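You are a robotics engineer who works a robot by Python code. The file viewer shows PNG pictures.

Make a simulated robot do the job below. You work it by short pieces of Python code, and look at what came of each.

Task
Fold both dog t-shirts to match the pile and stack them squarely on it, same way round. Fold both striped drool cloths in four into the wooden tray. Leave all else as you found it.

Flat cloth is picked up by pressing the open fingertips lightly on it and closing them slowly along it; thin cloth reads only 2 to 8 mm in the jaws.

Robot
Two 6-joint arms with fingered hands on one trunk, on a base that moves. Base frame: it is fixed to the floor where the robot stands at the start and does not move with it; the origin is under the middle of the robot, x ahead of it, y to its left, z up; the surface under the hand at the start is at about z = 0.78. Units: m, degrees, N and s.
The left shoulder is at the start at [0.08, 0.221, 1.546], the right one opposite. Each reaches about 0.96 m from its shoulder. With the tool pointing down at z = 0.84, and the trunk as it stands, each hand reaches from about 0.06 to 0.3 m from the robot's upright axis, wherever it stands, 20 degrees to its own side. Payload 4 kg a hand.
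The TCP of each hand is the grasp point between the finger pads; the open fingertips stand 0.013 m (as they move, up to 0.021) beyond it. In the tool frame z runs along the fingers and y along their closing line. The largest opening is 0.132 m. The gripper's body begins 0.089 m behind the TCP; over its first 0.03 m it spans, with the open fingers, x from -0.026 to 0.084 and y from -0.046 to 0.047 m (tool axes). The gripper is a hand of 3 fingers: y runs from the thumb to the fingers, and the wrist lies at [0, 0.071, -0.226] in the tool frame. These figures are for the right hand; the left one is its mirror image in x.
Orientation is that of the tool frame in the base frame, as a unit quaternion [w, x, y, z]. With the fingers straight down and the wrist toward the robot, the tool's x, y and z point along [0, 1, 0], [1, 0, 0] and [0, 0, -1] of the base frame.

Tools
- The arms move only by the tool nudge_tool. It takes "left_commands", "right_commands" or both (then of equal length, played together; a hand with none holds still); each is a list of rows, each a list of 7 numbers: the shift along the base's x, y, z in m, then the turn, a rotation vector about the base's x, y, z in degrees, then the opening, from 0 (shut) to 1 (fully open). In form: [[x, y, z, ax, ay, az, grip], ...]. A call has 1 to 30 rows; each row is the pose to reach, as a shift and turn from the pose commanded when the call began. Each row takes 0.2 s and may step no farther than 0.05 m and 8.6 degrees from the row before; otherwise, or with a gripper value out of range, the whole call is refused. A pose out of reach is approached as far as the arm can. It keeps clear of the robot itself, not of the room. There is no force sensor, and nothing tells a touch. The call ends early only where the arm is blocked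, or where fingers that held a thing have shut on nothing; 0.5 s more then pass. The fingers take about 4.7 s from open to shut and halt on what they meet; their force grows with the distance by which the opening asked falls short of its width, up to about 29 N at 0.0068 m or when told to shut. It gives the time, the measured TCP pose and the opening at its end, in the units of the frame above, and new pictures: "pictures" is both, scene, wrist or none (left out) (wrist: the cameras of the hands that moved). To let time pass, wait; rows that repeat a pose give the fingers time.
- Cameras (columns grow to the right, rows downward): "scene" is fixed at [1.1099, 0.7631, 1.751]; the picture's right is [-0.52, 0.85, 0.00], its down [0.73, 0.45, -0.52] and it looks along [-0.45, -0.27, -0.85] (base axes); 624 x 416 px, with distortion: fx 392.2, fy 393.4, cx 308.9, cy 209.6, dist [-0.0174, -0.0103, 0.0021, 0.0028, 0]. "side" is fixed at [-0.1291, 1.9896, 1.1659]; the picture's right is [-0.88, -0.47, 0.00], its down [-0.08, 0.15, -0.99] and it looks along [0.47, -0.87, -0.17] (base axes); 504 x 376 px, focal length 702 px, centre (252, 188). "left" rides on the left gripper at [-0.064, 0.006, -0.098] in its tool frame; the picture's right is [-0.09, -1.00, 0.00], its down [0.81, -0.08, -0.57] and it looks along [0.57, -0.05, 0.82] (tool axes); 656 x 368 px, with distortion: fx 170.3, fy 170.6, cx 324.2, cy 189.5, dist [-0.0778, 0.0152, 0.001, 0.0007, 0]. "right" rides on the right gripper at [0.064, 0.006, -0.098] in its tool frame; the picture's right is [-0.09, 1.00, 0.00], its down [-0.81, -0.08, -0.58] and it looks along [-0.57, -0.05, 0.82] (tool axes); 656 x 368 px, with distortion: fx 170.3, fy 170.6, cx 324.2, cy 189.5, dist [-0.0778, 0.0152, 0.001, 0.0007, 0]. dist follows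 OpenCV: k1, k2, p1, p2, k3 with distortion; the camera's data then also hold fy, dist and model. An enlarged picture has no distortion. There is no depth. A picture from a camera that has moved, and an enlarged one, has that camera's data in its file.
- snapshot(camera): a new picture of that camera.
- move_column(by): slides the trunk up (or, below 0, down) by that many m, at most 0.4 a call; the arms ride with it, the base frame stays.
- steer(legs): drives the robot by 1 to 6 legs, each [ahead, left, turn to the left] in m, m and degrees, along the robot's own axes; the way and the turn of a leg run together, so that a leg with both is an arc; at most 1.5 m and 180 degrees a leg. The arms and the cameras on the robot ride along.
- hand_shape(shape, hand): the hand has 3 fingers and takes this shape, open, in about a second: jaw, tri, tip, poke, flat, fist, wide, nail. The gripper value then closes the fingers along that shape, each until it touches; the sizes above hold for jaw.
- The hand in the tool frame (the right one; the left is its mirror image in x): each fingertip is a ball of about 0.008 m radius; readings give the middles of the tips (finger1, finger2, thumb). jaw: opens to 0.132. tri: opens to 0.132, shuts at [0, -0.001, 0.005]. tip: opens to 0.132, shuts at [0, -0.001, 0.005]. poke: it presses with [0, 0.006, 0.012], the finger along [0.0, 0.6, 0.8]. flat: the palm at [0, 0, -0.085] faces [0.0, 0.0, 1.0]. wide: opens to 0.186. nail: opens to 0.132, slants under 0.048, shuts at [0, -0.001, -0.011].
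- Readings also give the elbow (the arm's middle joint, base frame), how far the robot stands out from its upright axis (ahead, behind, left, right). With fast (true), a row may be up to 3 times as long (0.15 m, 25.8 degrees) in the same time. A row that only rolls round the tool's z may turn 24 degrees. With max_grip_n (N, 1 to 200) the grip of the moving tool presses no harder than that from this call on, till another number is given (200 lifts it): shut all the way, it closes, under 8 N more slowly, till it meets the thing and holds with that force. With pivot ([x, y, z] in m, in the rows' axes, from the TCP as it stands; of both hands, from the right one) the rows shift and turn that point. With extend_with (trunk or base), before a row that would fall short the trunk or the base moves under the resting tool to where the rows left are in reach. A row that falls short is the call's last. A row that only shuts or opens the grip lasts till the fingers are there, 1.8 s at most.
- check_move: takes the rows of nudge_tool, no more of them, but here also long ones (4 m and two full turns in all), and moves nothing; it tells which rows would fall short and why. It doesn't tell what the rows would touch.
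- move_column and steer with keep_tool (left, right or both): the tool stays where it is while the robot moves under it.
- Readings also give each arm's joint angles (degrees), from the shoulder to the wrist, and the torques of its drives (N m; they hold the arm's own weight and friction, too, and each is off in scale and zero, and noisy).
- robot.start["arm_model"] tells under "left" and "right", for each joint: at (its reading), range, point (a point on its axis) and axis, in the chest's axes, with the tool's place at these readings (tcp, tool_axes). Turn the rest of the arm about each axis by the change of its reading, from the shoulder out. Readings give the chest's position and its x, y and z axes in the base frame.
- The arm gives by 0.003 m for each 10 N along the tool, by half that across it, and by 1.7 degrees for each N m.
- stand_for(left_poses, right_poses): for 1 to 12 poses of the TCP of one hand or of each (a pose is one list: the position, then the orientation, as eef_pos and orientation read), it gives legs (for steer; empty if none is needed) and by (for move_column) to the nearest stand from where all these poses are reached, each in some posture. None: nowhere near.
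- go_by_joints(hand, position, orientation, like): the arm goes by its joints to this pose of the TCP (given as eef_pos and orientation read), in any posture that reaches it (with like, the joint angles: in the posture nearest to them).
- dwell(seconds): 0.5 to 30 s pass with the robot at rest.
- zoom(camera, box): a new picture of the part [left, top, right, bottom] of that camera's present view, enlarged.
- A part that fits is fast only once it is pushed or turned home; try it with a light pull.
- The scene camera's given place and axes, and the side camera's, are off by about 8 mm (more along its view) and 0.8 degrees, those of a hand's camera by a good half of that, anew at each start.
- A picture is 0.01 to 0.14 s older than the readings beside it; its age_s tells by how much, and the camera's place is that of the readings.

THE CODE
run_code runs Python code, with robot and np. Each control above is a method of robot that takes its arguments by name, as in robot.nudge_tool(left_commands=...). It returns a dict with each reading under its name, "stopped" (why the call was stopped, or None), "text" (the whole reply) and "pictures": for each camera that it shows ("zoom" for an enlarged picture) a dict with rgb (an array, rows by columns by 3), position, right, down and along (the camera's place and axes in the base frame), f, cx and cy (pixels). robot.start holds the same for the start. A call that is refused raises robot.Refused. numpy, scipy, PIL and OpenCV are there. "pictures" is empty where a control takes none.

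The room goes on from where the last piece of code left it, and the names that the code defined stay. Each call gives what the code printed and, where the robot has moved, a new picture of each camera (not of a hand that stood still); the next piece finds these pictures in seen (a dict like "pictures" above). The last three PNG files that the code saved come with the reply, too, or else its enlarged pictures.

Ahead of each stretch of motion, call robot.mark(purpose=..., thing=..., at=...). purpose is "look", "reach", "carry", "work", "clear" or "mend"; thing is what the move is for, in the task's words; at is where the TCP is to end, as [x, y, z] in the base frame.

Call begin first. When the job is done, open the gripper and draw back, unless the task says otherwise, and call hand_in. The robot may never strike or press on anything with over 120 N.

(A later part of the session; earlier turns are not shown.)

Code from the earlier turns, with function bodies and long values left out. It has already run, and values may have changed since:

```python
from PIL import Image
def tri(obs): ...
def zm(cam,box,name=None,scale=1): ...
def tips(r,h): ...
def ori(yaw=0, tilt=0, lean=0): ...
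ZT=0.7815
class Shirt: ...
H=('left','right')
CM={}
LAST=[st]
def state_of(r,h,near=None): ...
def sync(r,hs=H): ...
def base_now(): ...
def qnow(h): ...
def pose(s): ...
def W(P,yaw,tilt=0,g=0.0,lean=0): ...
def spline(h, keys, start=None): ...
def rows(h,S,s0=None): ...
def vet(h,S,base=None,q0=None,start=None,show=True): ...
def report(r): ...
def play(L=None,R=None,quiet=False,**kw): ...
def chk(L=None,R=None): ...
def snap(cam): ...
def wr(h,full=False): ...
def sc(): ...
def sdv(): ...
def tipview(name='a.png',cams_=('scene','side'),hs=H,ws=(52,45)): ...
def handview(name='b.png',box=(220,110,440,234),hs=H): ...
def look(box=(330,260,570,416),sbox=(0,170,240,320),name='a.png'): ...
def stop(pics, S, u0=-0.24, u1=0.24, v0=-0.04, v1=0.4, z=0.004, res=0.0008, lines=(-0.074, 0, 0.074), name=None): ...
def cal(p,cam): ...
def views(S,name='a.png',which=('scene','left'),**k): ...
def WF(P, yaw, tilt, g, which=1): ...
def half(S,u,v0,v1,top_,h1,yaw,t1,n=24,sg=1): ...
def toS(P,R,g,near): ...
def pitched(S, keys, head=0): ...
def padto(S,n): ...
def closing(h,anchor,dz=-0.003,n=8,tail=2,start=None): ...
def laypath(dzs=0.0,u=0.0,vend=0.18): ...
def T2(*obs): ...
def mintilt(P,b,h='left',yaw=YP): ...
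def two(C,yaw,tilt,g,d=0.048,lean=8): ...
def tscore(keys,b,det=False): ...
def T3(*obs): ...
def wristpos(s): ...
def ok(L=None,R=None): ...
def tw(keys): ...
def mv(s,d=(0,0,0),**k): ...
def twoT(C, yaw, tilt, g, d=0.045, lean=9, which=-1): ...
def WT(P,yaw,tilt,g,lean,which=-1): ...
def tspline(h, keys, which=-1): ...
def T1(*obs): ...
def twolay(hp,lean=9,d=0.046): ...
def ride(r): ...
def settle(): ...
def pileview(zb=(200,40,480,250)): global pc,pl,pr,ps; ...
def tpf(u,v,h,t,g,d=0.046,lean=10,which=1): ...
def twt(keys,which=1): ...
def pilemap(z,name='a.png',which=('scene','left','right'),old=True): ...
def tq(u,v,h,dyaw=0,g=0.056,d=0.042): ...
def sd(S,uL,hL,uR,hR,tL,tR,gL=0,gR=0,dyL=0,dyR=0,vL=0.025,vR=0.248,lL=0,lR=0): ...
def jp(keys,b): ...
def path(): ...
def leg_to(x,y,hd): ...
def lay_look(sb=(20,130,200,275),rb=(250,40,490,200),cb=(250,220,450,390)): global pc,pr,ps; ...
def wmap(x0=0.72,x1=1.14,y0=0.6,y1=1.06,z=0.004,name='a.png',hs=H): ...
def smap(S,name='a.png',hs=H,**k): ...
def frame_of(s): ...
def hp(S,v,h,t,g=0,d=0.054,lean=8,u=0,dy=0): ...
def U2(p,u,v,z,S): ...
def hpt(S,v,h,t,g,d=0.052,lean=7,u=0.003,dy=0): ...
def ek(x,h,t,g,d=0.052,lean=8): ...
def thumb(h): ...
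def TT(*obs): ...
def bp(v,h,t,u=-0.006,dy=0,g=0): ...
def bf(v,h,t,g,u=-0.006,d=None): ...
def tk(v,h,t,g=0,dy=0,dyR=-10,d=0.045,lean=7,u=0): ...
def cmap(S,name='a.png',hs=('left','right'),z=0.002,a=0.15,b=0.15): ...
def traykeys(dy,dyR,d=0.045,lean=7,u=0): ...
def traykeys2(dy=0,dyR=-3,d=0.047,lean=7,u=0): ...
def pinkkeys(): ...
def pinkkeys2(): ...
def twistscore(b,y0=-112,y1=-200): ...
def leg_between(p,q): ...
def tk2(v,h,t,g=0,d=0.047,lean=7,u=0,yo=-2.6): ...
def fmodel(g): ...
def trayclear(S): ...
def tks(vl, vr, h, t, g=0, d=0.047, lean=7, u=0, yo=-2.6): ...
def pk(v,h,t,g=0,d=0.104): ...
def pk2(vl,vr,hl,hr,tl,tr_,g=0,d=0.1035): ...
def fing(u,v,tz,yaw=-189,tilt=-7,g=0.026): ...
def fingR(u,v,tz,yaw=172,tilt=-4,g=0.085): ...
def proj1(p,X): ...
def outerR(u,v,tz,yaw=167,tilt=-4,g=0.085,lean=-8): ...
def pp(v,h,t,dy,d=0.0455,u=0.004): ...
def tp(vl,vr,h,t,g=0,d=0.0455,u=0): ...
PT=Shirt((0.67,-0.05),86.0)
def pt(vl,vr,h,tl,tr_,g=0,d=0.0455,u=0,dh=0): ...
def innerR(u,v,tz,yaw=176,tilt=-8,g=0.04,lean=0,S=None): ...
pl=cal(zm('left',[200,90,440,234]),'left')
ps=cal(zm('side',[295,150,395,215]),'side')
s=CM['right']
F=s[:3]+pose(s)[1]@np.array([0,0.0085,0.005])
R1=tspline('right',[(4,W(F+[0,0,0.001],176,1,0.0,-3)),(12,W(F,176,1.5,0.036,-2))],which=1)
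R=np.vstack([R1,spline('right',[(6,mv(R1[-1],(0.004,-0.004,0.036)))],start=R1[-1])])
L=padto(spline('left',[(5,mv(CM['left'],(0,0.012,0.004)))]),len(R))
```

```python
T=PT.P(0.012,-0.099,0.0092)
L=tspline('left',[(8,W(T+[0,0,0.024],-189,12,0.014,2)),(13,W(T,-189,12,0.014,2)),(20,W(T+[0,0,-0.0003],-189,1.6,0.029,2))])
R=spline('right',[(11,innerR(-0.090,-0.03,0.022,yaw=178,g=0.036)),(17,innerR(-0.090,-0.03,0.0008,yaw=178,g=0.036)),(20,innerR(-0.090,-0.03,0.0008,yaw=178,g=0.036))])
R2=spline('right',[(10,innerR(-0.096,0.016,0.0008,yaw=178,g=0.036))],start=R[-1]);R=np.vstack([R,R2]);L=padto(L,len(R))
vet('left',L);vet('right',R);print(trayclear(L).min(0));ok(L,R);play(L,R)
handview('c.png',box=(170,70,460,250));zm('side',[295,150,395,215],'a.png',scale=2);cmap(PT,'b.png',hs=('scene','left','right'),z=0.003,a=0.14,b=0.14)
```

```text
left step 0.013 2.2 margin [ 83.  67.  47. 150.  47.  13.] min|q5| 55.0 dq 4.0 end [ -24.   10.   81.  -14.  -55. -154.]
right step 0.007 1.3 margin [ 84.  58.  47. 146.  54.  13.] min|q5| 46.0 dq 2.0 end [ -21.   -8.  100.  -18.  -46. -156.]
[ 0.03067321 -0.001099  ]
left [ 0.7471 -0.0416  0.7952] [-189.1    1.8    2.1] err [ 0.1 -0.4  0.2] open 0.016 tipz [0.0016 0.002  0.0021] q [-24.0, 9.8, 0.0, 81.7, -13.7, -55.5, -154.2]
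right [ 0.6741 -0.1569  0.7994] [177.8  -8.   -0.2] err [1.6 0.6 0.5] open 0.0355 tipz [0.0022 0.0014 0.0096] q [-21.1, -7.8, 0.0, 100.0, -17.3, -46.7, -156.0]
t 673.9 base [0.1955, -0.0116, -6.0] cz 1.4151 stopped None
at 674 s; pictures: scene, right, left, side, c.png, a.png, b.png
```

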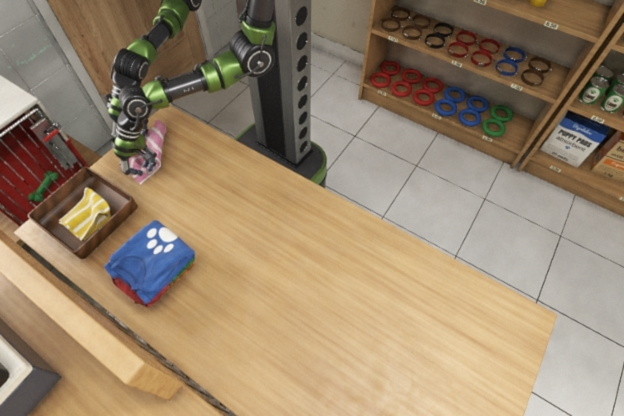

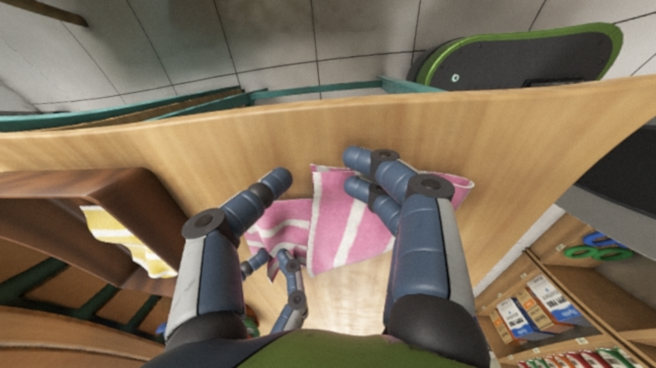

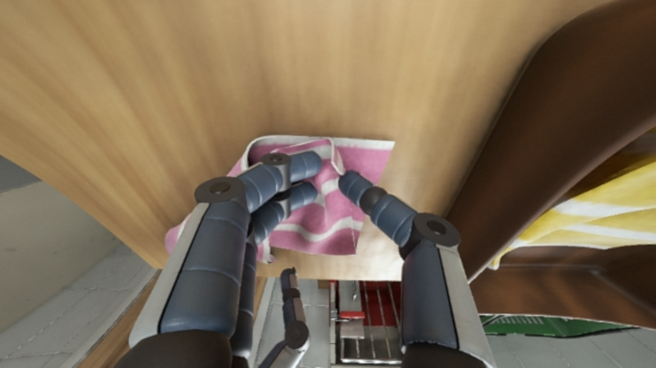

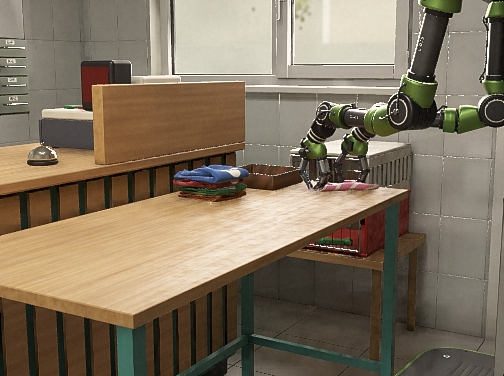

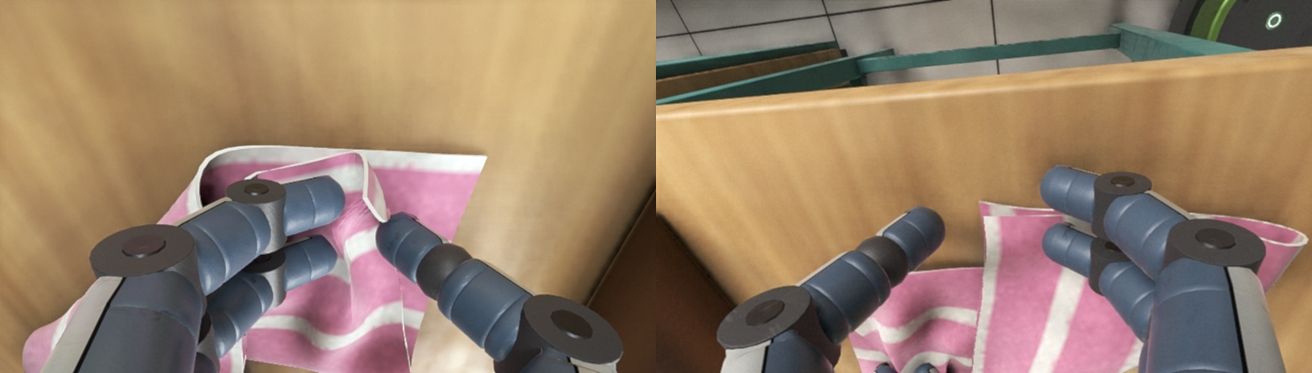

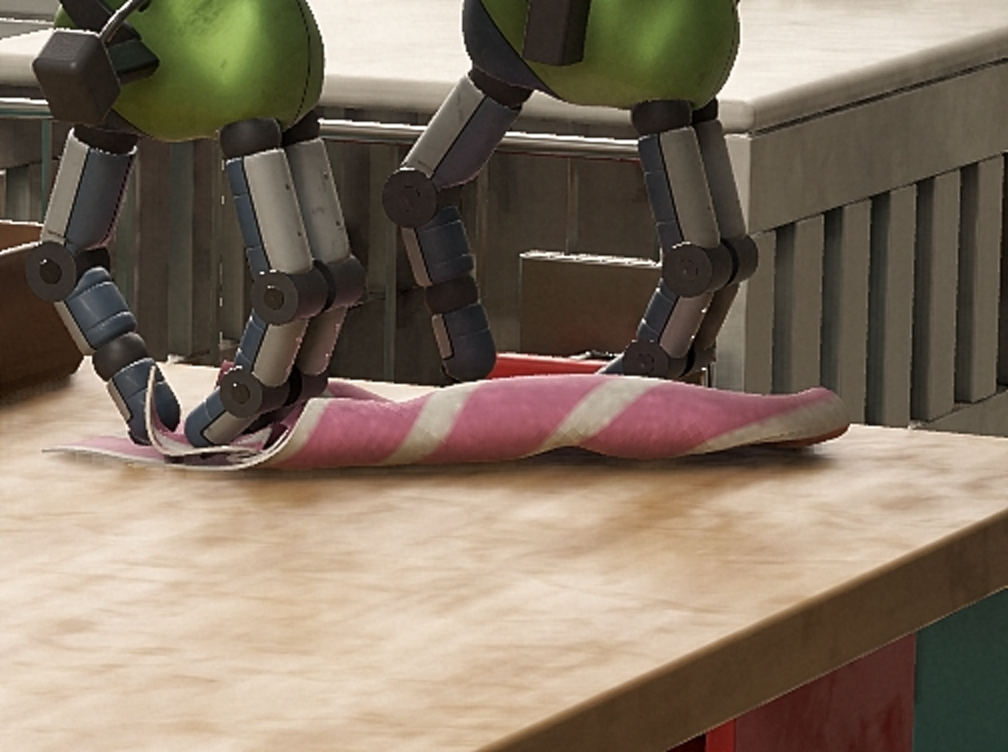

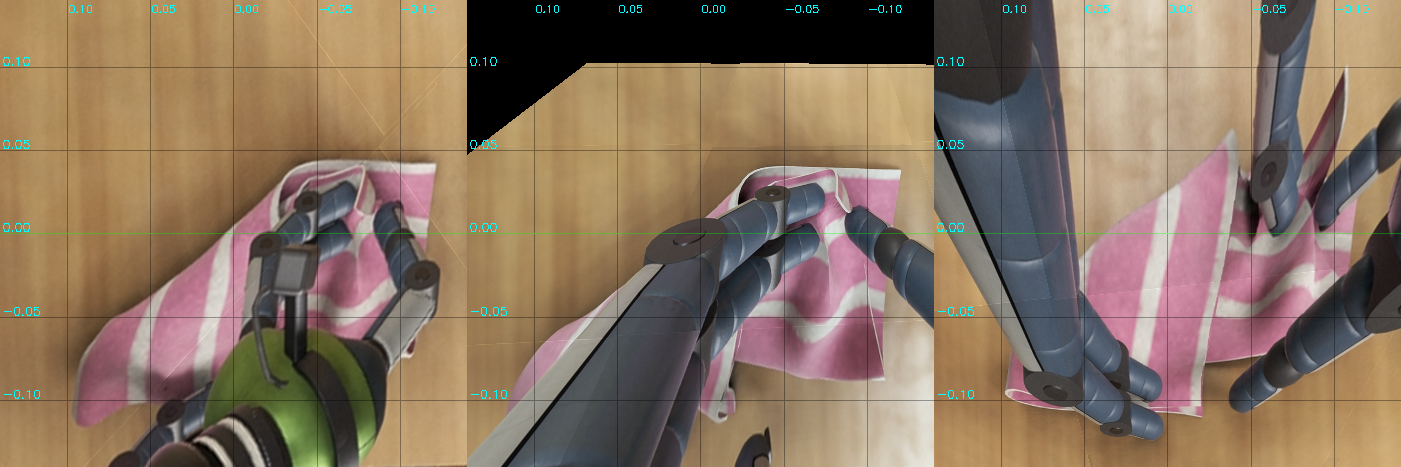

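```python
import inspect
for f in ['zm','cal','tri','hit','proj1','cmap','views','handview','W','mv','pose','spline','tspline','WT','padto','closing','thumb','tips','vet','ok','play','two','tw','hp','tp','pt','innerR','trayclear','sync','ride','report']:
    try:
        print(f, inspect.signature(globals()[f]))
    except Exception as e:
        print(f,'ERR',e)
print(CM)
report()
```

```text
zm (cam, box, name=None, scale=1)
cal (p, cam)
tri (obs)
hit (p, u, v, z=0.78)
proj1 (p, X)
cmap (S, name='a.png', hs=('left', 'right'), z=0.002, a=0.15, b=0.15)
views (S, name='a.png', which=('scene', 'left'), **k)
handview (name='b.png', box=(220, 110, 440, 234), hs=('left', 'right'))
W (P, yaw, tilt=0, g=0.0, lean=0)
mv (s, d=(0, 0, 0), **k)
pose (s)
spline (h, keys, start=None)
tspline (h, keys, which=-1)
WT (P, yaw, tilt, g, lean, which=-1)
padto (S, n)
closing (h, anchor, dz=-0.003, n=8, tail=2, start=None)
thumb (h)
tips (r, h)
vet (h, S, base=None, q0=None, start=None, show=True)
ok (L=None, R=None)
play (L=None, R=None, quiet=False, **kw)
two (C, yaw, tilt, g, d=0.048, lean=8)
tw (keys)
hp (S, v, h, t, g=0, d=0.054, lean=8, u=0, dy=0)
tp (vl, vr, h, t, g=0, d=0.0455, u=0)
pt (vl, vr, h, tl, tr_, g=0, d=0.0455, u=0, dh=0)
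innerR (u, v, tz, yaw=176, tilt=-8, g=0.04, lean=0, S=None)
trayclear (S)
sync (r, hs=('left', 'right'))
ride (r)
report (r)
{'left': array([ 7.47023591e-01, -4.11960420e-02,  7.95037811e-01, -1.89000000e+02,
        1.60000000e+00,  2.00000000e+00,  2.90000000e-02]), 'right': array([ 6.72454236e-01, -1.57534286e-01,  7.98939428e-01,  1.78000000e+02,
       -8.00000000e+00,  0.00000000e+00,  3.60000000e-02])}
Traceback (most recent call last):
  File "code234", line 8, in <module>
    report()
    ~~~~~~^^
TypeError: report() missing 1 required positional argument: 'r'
at 674 s; pictures: none, as the robot has not moved
```

```python
views(PT,'a.png')
handview('b.png')
z=zm('side',[295,150,395,215],'c.png')
```

```text
at 674 s; pictures: a.png, b.png, c.png
```

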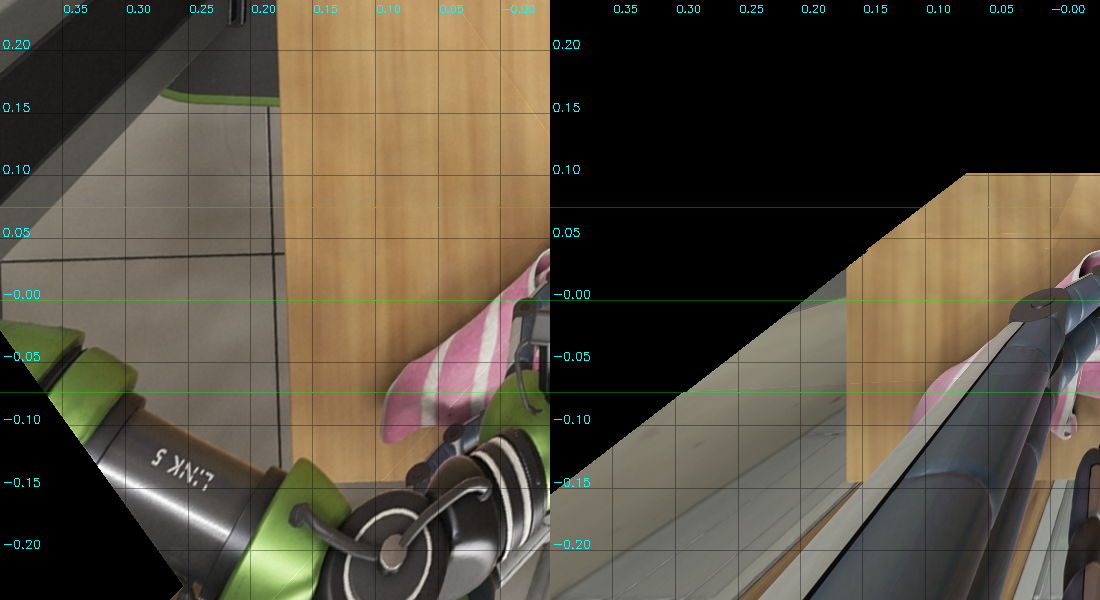

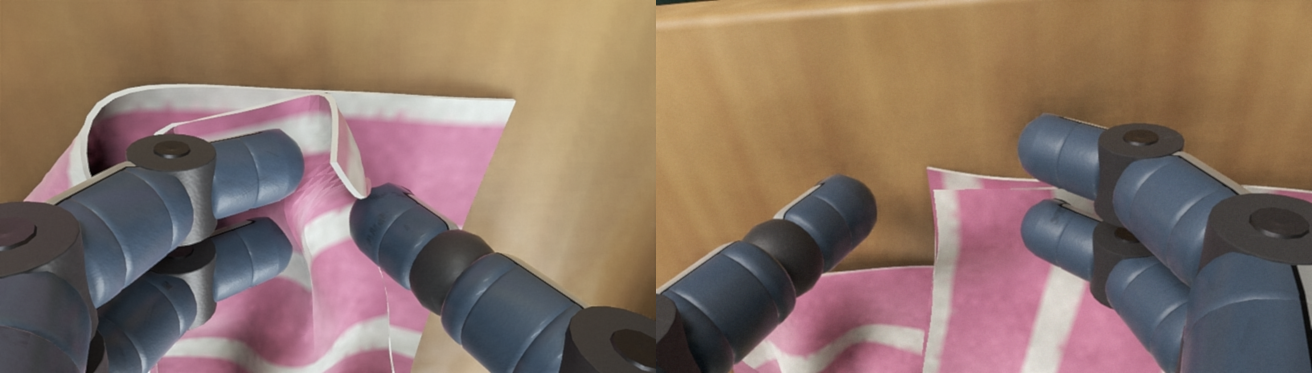

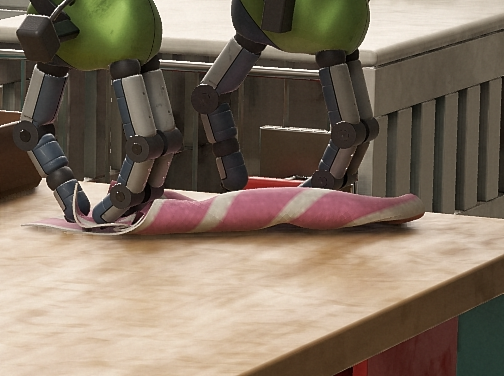

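```python
cmap(PT,'a.png')
p=zm('scene',[90,110,210,230],'b.png')
Image.fromarray(np.hstack([robot.snapshot(camera=h)['pictures'][h]['rgb'] for h in H])).save('c.png')
r=LAST[0]
for h in H: print(h,[np.r_[PT.uv(t),t[2]-ZT].round(4) for t in tips(r,h)])
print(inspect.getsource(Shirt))
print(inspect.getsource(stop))
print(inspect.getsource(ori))
```

```text
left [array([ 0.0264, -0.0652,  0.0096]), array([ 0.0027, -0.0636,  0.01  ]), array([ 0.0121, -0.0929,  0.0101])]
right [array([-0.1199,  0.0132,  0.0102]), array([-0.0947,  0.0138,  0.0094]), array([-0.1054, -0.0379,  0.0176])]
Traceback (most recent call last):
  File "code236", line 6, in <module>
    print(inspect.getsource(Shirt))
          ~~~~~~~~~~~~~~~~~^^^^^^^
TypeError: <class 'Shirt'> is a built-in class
at 674 s; pictures: a.png, b.png, c.png
```

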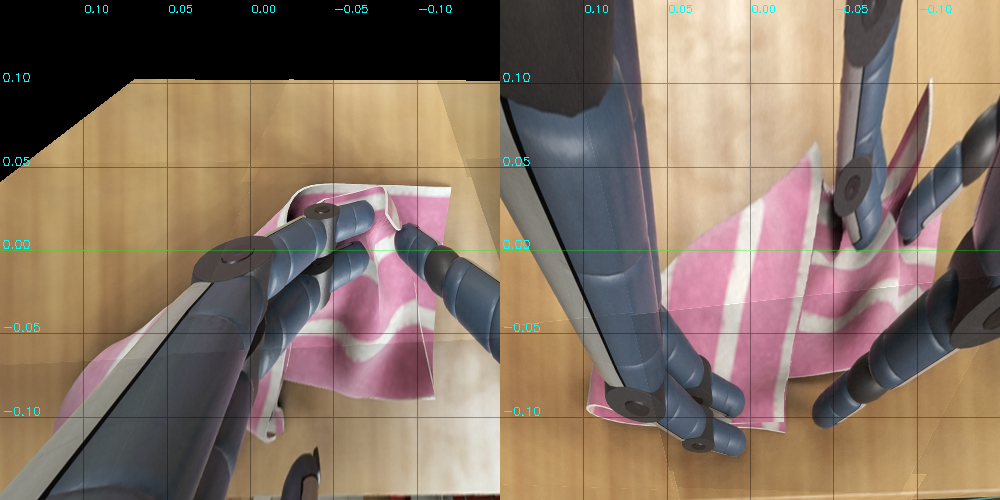

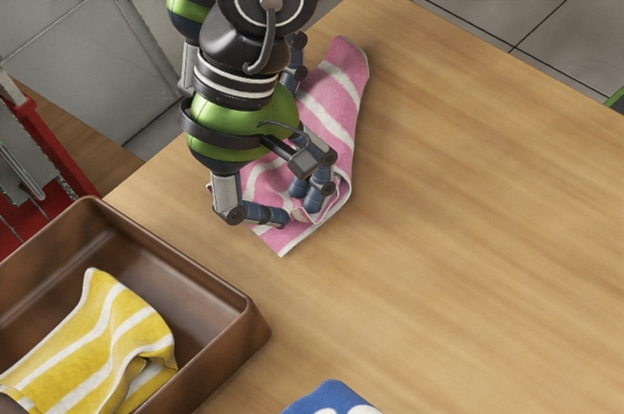

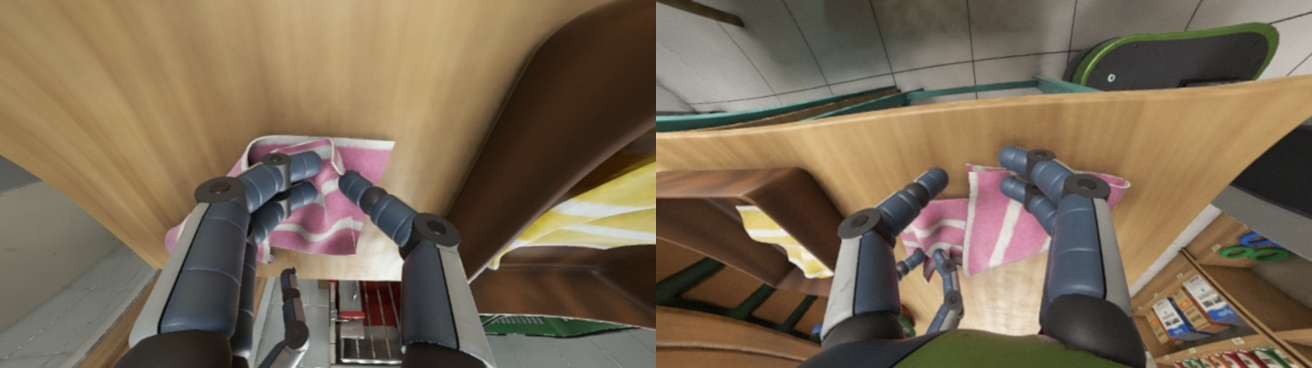

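```python
s=CM['left'];Pf=s[:3]+pose(s)[1]@np.array([0,s[6]/2+0.0085,0.005]);print(PT.uv(Pf),Pf[2]-ZT)
f0=PT.P(0.0145,-0.0625,0.0085)
L=tspline('left',[(3,W(f0,-189,-14,0.034,2)),(7,W(f0,-188,-18,0.062,2))],1)
L=padto(L,8)
for s in L: 
    t=s[:3]+pose(s)[1]@np.array([0,-(s[6]/2+0.0085),0.004]);print(np.round(PT.uv(t),4),round(t[2]-ZT,4))
vet('left',L);ok(L)
robot.mark(purpose='mend',thing='pink drool cloth: let its curled corner fall flat',at=L[-1][:3].tolist())
r=play(L)
cmap(PT,'a.png');handview('b.png');z=zm('side',[295,150,395,215],'c.png')
for h in H: print(h,[np.r_[PT.uv(t),t[2]-ZT].round(4) for t in tips(r,h)])
```

```text
[ 0.01601994 -0.05316596] 0.009184611782754204
[ 0.0117 -0.1021] 0.0117
[ 0.011  -0.1077] 0.0174
[ 0.0107 -0.1116] 0.0218
[ 0.0105 -0.1168] 0.0247
[ 0.0102 -0.1255] 0.0287
[ 0.0102 -0.1336] 0.0323
[ 0.0102 -0.1372] 0.0338
[ 0.0102 -0.1372] 0.0338
left step 0.005 7.1 margin [ 80.  69.  61. 130.  60.  18.] min|q5| 38.0 dq 6.0 end [ -27.    3.   86.  -34.  -38. -137.]
left [ 0.7686 -0.0444  0.8089] [-188.   -17.7    1.9] err [-0.5 -0.1  1.9] open 0.0656 tipz [0.0009 0.0019 0.0274] q [-27.1, 3.0, 0.0, 86.6, -33.0, -39.1, -137.7]
right [ 0.6737 -0.1567  0.7998] [177.8  -7.9  -0.4] err [1.2 0.8 0.9] open 0.0355 tipz [0.0026 0.0019 0.0099] q [-21.1, -7.8, 0.0, 100.0, -17.2, -46.8, -156.1]
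t 676.2 base [0.1955, -0.0115, -6.0] cz 1.4151 stopped None
left [array([ 0.0271, -0.0597,  0.0089]), array([ 0.0019, -0.0576,  0.0099]), array([ 0.0099, -0.1371,  0.0354])]
right [array([-0.1197,  0.0136,  0.0106]), array([-0.0945,  0.0142,  0.0099]), array([-0.1052, -0.0375,  0.0179])]
at 676 s; pictures: scene, left, side, a.png, b.png, c.png
```

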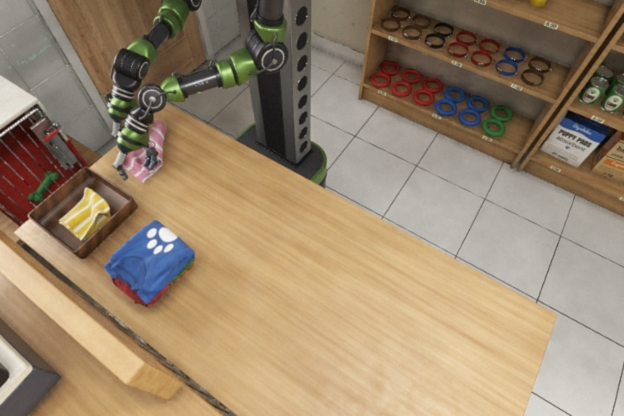

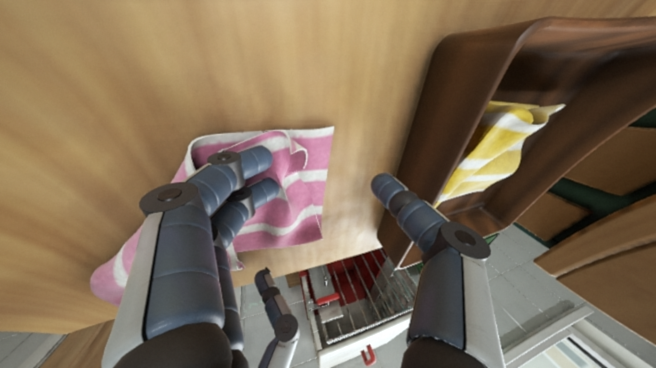

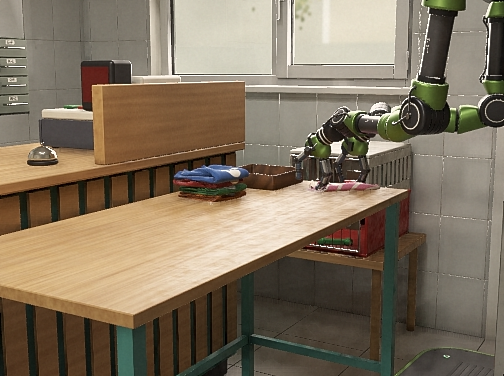

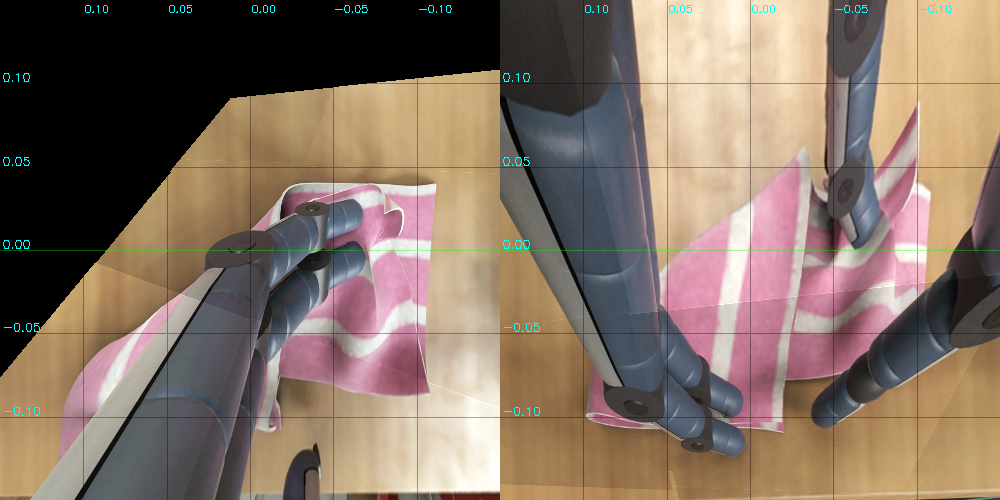

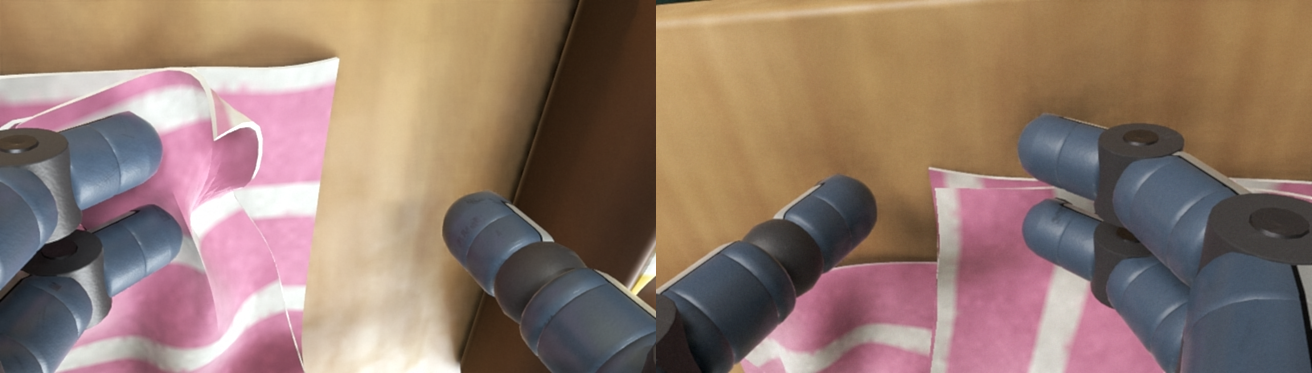

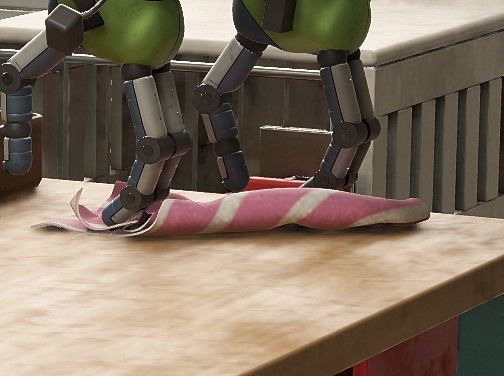

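```python
s=CM['left']
a=mv(s,(0,0,0.014))
b=W(PT.P(0.013,-0.078,0.052),-186,-4,0.045,2)
L=spline('left',[(2,a),(7,b)])
vet('left',L);ok(L)
robot.mark(purpose='mend',thing='pink drool cloth: let the upper layer relax',at=L[-1][:3].tolist())
r=play(L)
cmap(PT,'a.png');handview('b.png');z=zm('side',[295,150,395,215],'c.png')
for h in H: print(h,[np.r_[PT.uv(t),t[2]-ZT].round(4) for t in tips(r,h)])
```

```text
left step 0.008 4.2 margin [ 80.  69.  57. 130.  58.  23.] min|q5| 38.0 dq 5.0 end [ -26.    7.   90.  -19.  -57. -149.]
left [ 0.7488 -0.0427  0.8329] [-186.    -4.     2.1] err [ 0.1 -0.2 -0.6] open 0.0456 tipz [0.0354 0.0359 0.0415] q [-25.8, 6.9, 0.0, 90.5, -19.5, -57.3, -148.7]
right [ 0.6738 -0.1568  0.7995] [177.8  -7.9  -0.3] err [1.3 0.7 0.6] open 0.0358 tipz [0.0023 0.0015 0.0096] q [-21.1, -7.9, 0.0, 100.1, -17.2, -46.8, -156.1]
t 678.4 base [0.1955, -0.0115, -6.0] cz 1.4151 stopped None
left [array([ 0.0254, -0.0482,  0.0434]), array([ 0.0022, -0.047 ,  0.0439]), array([ 0.0118, -0.1093,  0.0495])]
right [array([-0.1198,  0.0135,  0.0103]), array([-0.0946,  0.0141,  0.0095]), array([-0.1053, -0.0376,  0.0176])]
at 678 s; pictures: scene, left, side, a.png, b.png, c.png
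```

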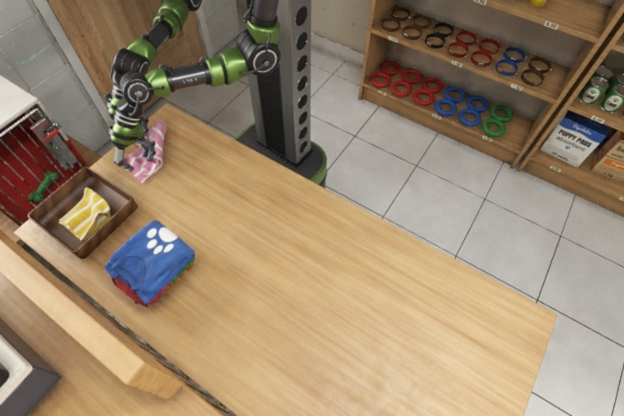

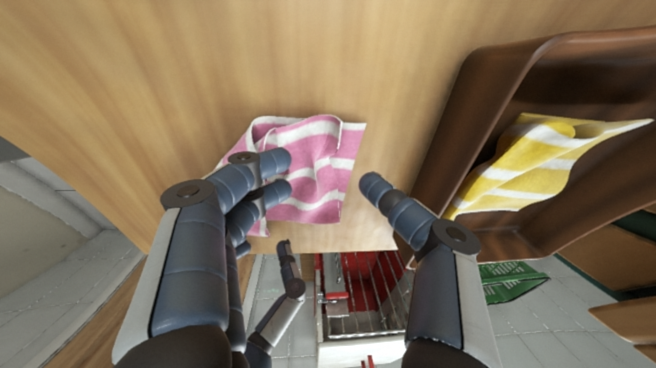

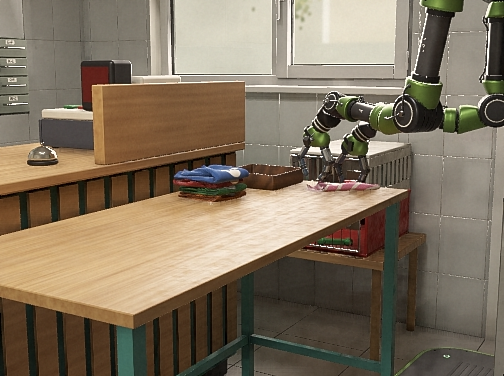

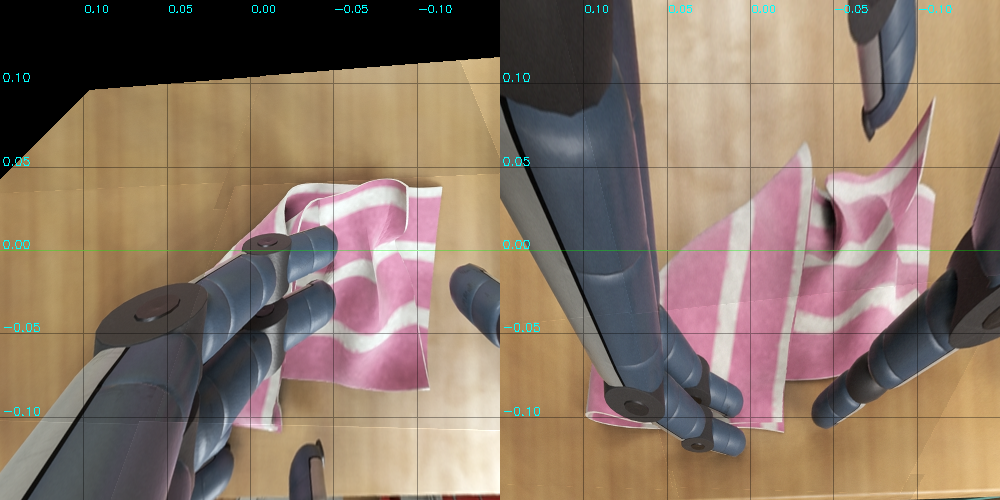

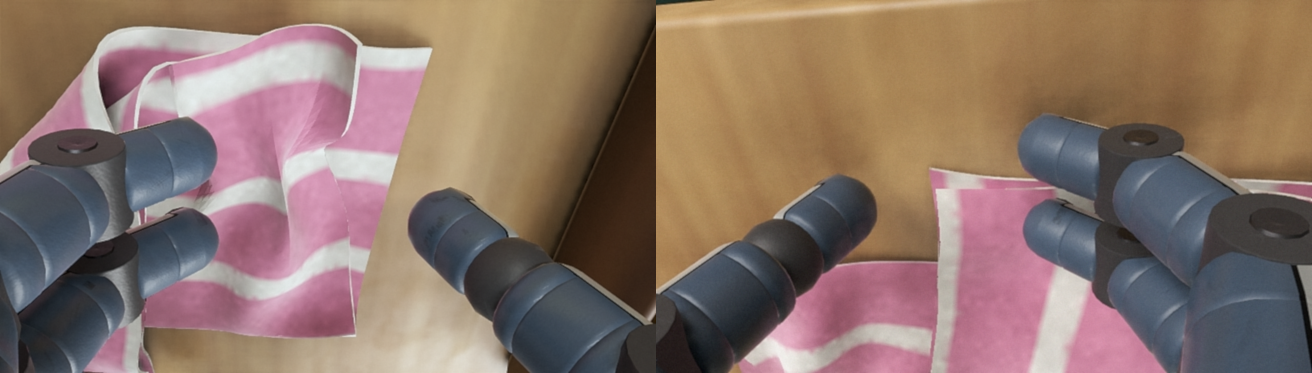

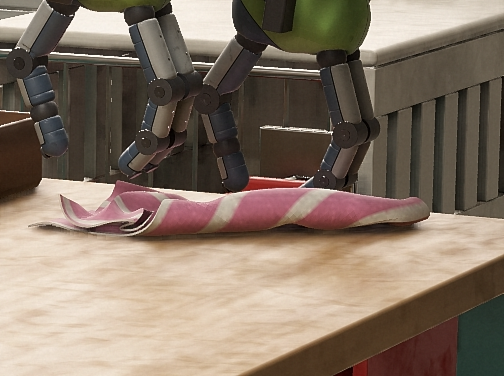

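```python
pl=zm('left',[270,108,380,170],'a.png');pr=zm('right',[230,205,350,273],'b.png');ps=zm('side',[298,168,348,205],'c.png')
print(pl['rgb'].shape,pr['rgb'].shape)
```

```text
(373, 656, 3) (373, 656, 3)
at 678 s; pictures: a.png, b.png, c.png
```

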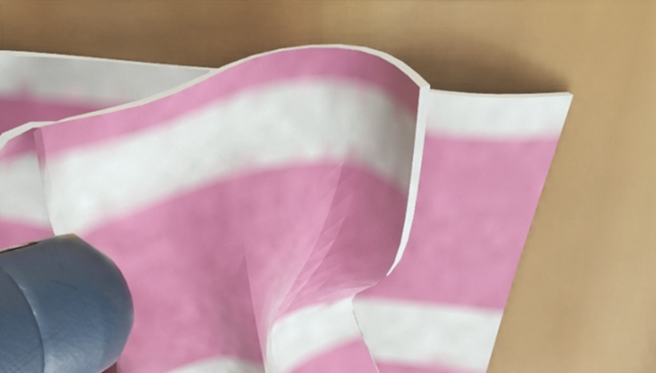

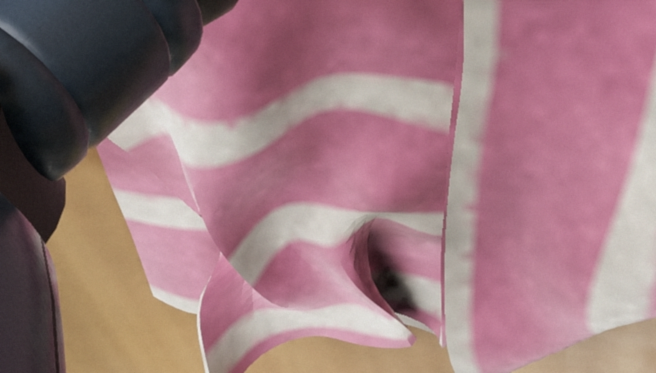

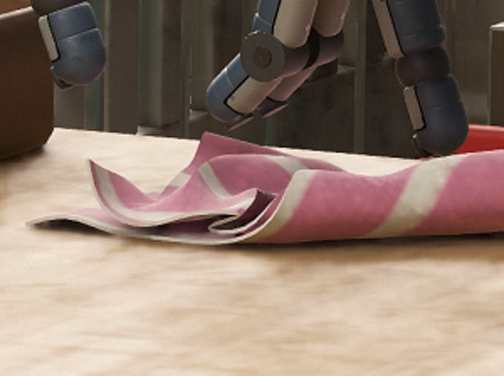

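```python
pl2=zm('left',[240,105,400,235],'a.png');psc=zm('scene',[112,140,172,190],'b.png')
print(pl2['rgb'].shape,psc['rgb'].shape)
def T(obs):
    X=tri(obs)
    X=X[0] if isinstance(X,tuple) else X
    return np.r_[PT.uv(X),X[2]-ZT].round(4)
print('Bcorner',T([(cal(pl,'left'),428,88),(cal(ps,'side'),89,159)]))
print('Acorner',T([(cal(pl,'left'),571,94),(cal(ps,'side'),27,223)]),T([(cal(pl,'left'),571,94),(cal(pr,'right'),153,295)]))
```

```text
(373, 656, 3) (414, 624, 3)
Bcorner [ 0.0435 -0.0897  0.0241]
Acorner [ 0.0374 -0.1147  0.0006] [ 0.0379 -0.1145 -0.0003]
at 678 s; pictures: a.png, b.png
```

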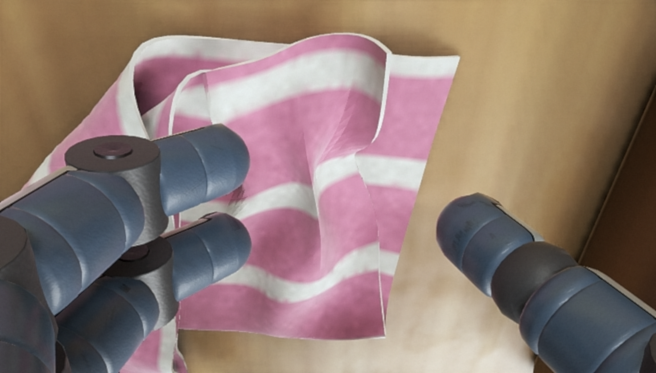

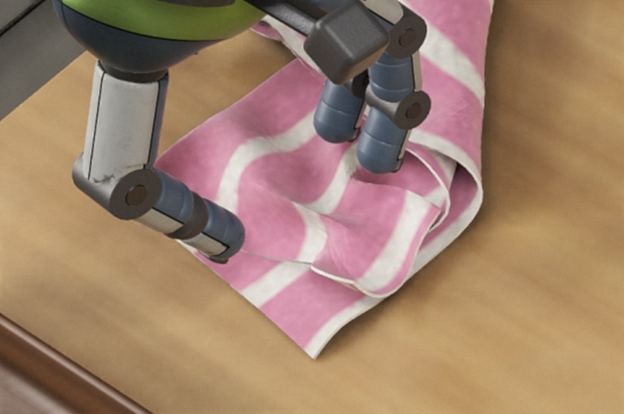

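```python
print('crease corner',T([(cal(pl2,'left'),385,337),(cal(ps,'side'),206,132)]))
print('Z tip',T([(cal(pl2,'left'),205,72),(cal(ps,'side'),255,190)]),T([(cal(pl2,'left'),205,72),(cal(pr,'right'),412,342)]))
pr2=zm('right',[215,150,375,290],'a.png')
print('B end mid',T([(cal(pl2,'left'),358,162),(cal(pr,'right'),212,240)]))
print('hood top',T([(cal(pl2,'left'),135,75),(cal(ps,'side'),298,173)]))
for h in H: print(h, PT.uv(wr(h)['position']), wr(h)['position'][2]-ZT)
```

```text
crease corner [-0.0664 -0.1037  0.0165]
Z tip [ 0.0326 -0.0405  0.0159] [ 0.0324 -0.0426  0.0077]
B end mid [ 0.0044 -0.0871  0.0039]
hood top [ 0.0334 -0.025   0.0224]
Traceback (most recent call last):
  File "code241", line 6, in <module>
    for h in H: print(h, PT.uv(wr(h)['position']), wr(h)['position'][2]-ZT)
                               ~~~~~^^^^^^^^^^^^
TypeError: list indices must be integers or slices, not str
at 678 s; pictures: a.png
```

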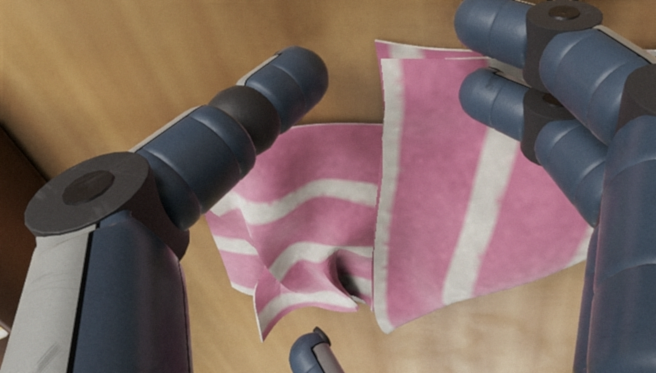

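```python
def TF(Tp,Fp,lean,left=True):
    d=np.array(Tp)-np.array(Fp);D=np.linalg.norm(d)
    yaw=180+np.degrees(np.arctan2(d[1],d[0]))-(360 if left else 0)
    tilt=np.degrees(np.arcsin((0.001-d[2])/D))
    return WT(np.array(Tp),yaw,tilt,D-0.017,lean,-1)
def tuv(s):
    P,Rm=pose(s);g=s[6]/2+0.0085
    return [np.r_[PT.uv(x),x[2]-ZT-0.008].round(4) for x in (P+Rm@np.array(a) for a in ([0.012,g,0.005],[-0.012,g,0.005],[0,-g,0.004]))]
Fp=lambda tz:PT.P(0.003,-0.015,tz+0.008)
a=TF(PT.P(0.013,-0.071,0.033),Fp(0.027),0)
b=TF(PT.P(0.013,-0.072,0.0107),Fp(0.0038),0)
print(a,b,tuv(b))
L=spline('left',[(5,a),(10,b)]);L=padto(L,11)
vet('left',L);ok(L)
robot.mark(purpose='mend',thing='pink drool cloth: stroke the upper layer out to its end',at=L[-1][:3].tolist())
r=play(L)
cmap(PT,'a.png');handview('b.png');z=zm('side',[298,168,348,205],'c.png')
for h in H: print(h,[np.r_[PT.uv(t),t[2]-ZT].round(4) for t in tips(r,h)])
```

```text
[ 7.13684778e-01 -4.49941779e-02  8.19994441e-01 -1.73875328e+02
  3.02115251e+00  0.00000000e+00  3.99209979e-02] [ 7.14110184e-01 -4.50374154e-02  7.97247366e-01 -1.74049373e+02
  2.07922380e+00  0.00000000e+00  4.08809986e-02] [array([-0.0088, -0.0171,  0.0038]), array([ 0.0148, -0.0129,  0.0038]), array([ 0.013 , -0.072 ,  0.0027])]
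left step 0.011 4.2 margin [ 78.  73.  57. 137.  47.  23.] min|q5| 57.0 dq 4.0 end [ -29.    8.   84.  -27.  -64. -133.]
left [ 0.7143 -0.0449  0.7974] [-1.738e+02  2.200e+00  1.000e-01] err [0.2 0.1 0.2] open 0.0402 tipz [0.0043 0.0036 0.0033] q [-29.3, 7.7, 0.0, 84.8, -26.6, -64.8, -133.0]
right [ 0.6736 -0.1568  0.7996] [177.8  -7.9  -0.4] err [1.1 0.7 0.7] open 0.0355 tipz [0.0024 0.0017 0.0097] q [-21.1, -7.8, 0.0, 100.1, -17.2, -46.8, -156.1]
t 681.0 base [0.1955, -0.0116, -6.0] cz 1.4151 stopped None
left [array([ 0.0151, -0.0144,  0.0123]), array([-0.009 , -0.0178,  0.0116]), array([ 0.0131, -0.0719,  0.0113])]
right [array([-0.1198,  0.0137,  0.0104]), array([-0.0946,  0.0143,  0.0097]), array([-0.1053, -0.0374,  0.0177])]
at 681 s; pictures: scene, left, side, a.png, b.png, c.png
```

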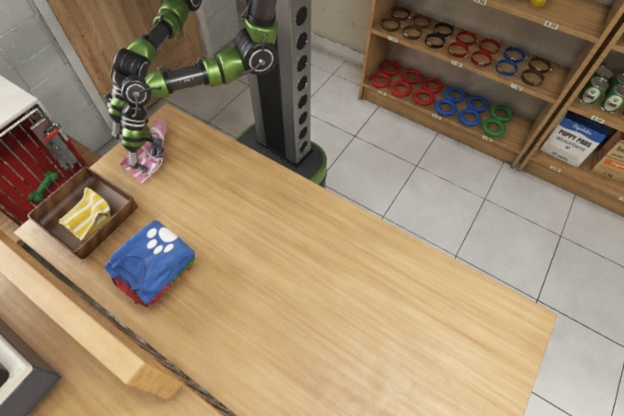

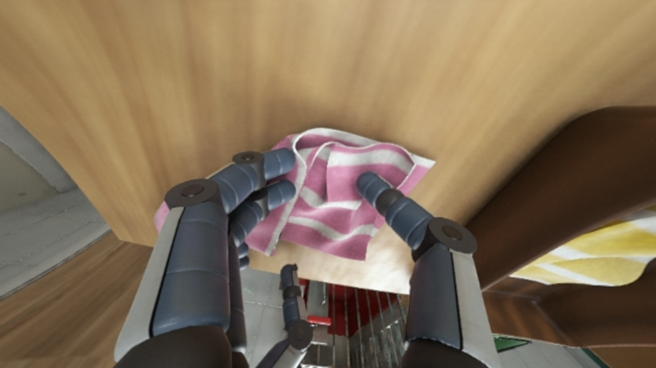

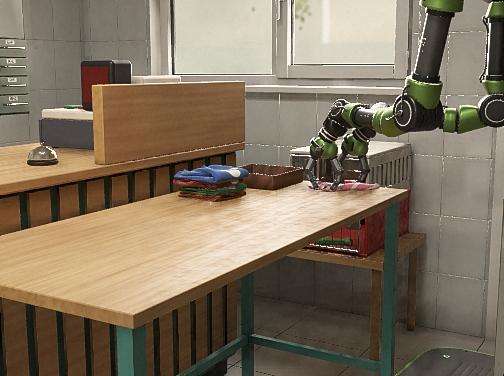

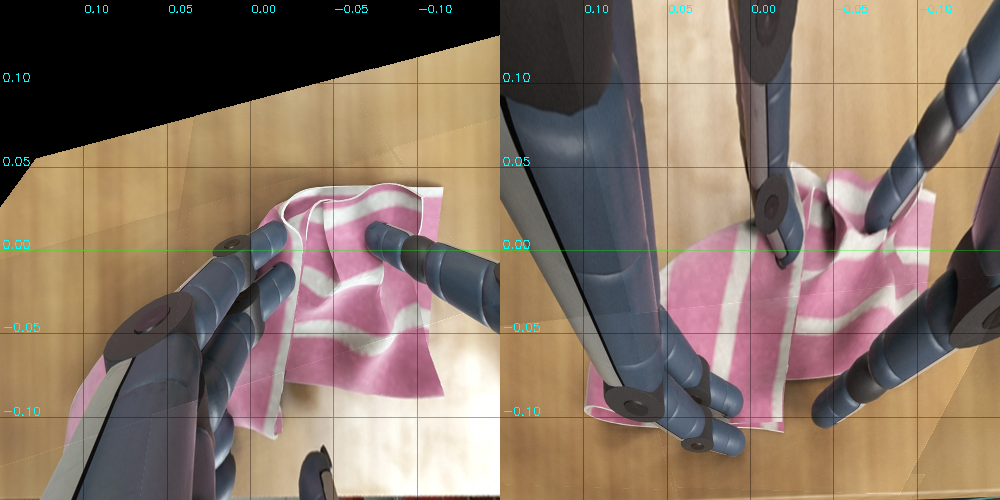

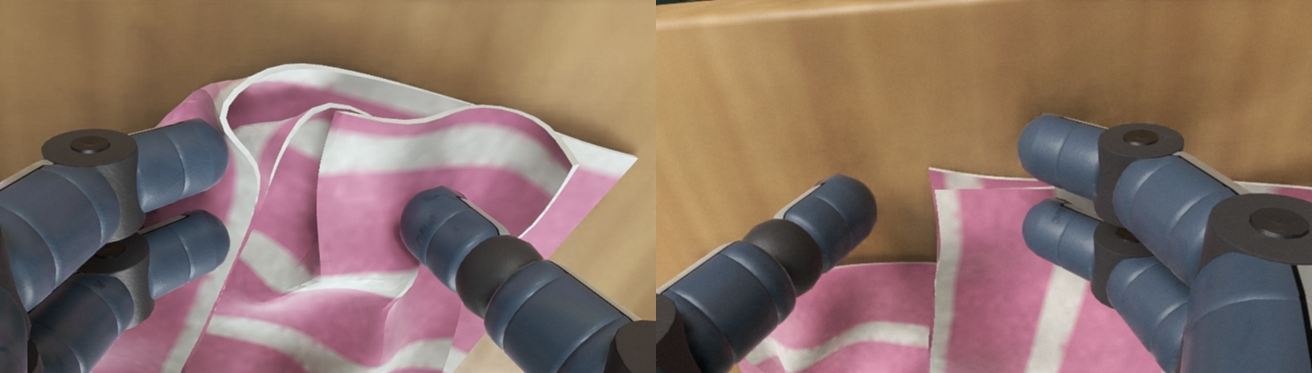

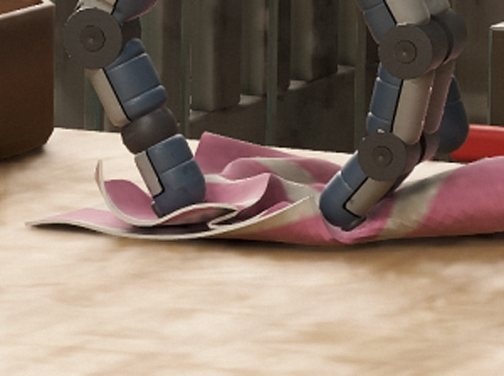

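```python
L=[]
for k in range(1,10):
    f=k/9
    L.append(TF(PT.P(0.013-0.001*f,-0.072-0.022*f,0.008+0.0019-0.0003*f if k>1 else 0.0102),Fp(0.0031),0))
L=padto(np.array(L),10)
vet('left',L);ok(L)
r=play(L)
cmap(PT,'a.png');handview('b.png');z=zm('side',[298,168,348,205],'c.png')
for h in H: print(h,[np.r_[PT.uv(t),t[2]-ZT].round(4) for t in tips(r,h)])
```

```text
left step 0.001 0.6 margin [ 78.  74.  63. 137.  51.  35.] min|q5| 62.0 dq 1.0 end [ -28.    9.   83.  -25.  -62. -137.]
left [ 0.7246 -0.0466  0.7956] [-1.777e+02  1.900e+00  1.000e-01] err [-0.4 -0.3 -0.7] open 0.0397 tipz [0.003  0.0044 0.0035] q [-28.5, 8.7, 0.0, 83.3, -24.7, -62.1, -137.3]
right [ 0.6738 -0.1568  0.7994] [177.8  -7.9  -0.4] err [1.3 0.7 0.5] open 0.036 tipz [0.0022 0.0015 0.0095] q [-21.1, -7.8, 0.0, 100.1, -17.2, -46.8, -156.1]
t 683.7 base [0.1955, -0.0116, -6.1] cz 1.415 stopped None
left [array([ 0.0162, -0.0274,  0.011 ]), array([-0.0073, -0.03  ,  0.0124]), array([ 0.0092, -0.0767,  0.0115])]
right [array([-0.1198,  0.0135,  0.0102]), array([-0.0946,  0.0141,  0.0095]), array([-0.1053, -0.0376,  0.0175])]
at 684 s; pictures: scene, left, side, a.png, b.png, c.png
```

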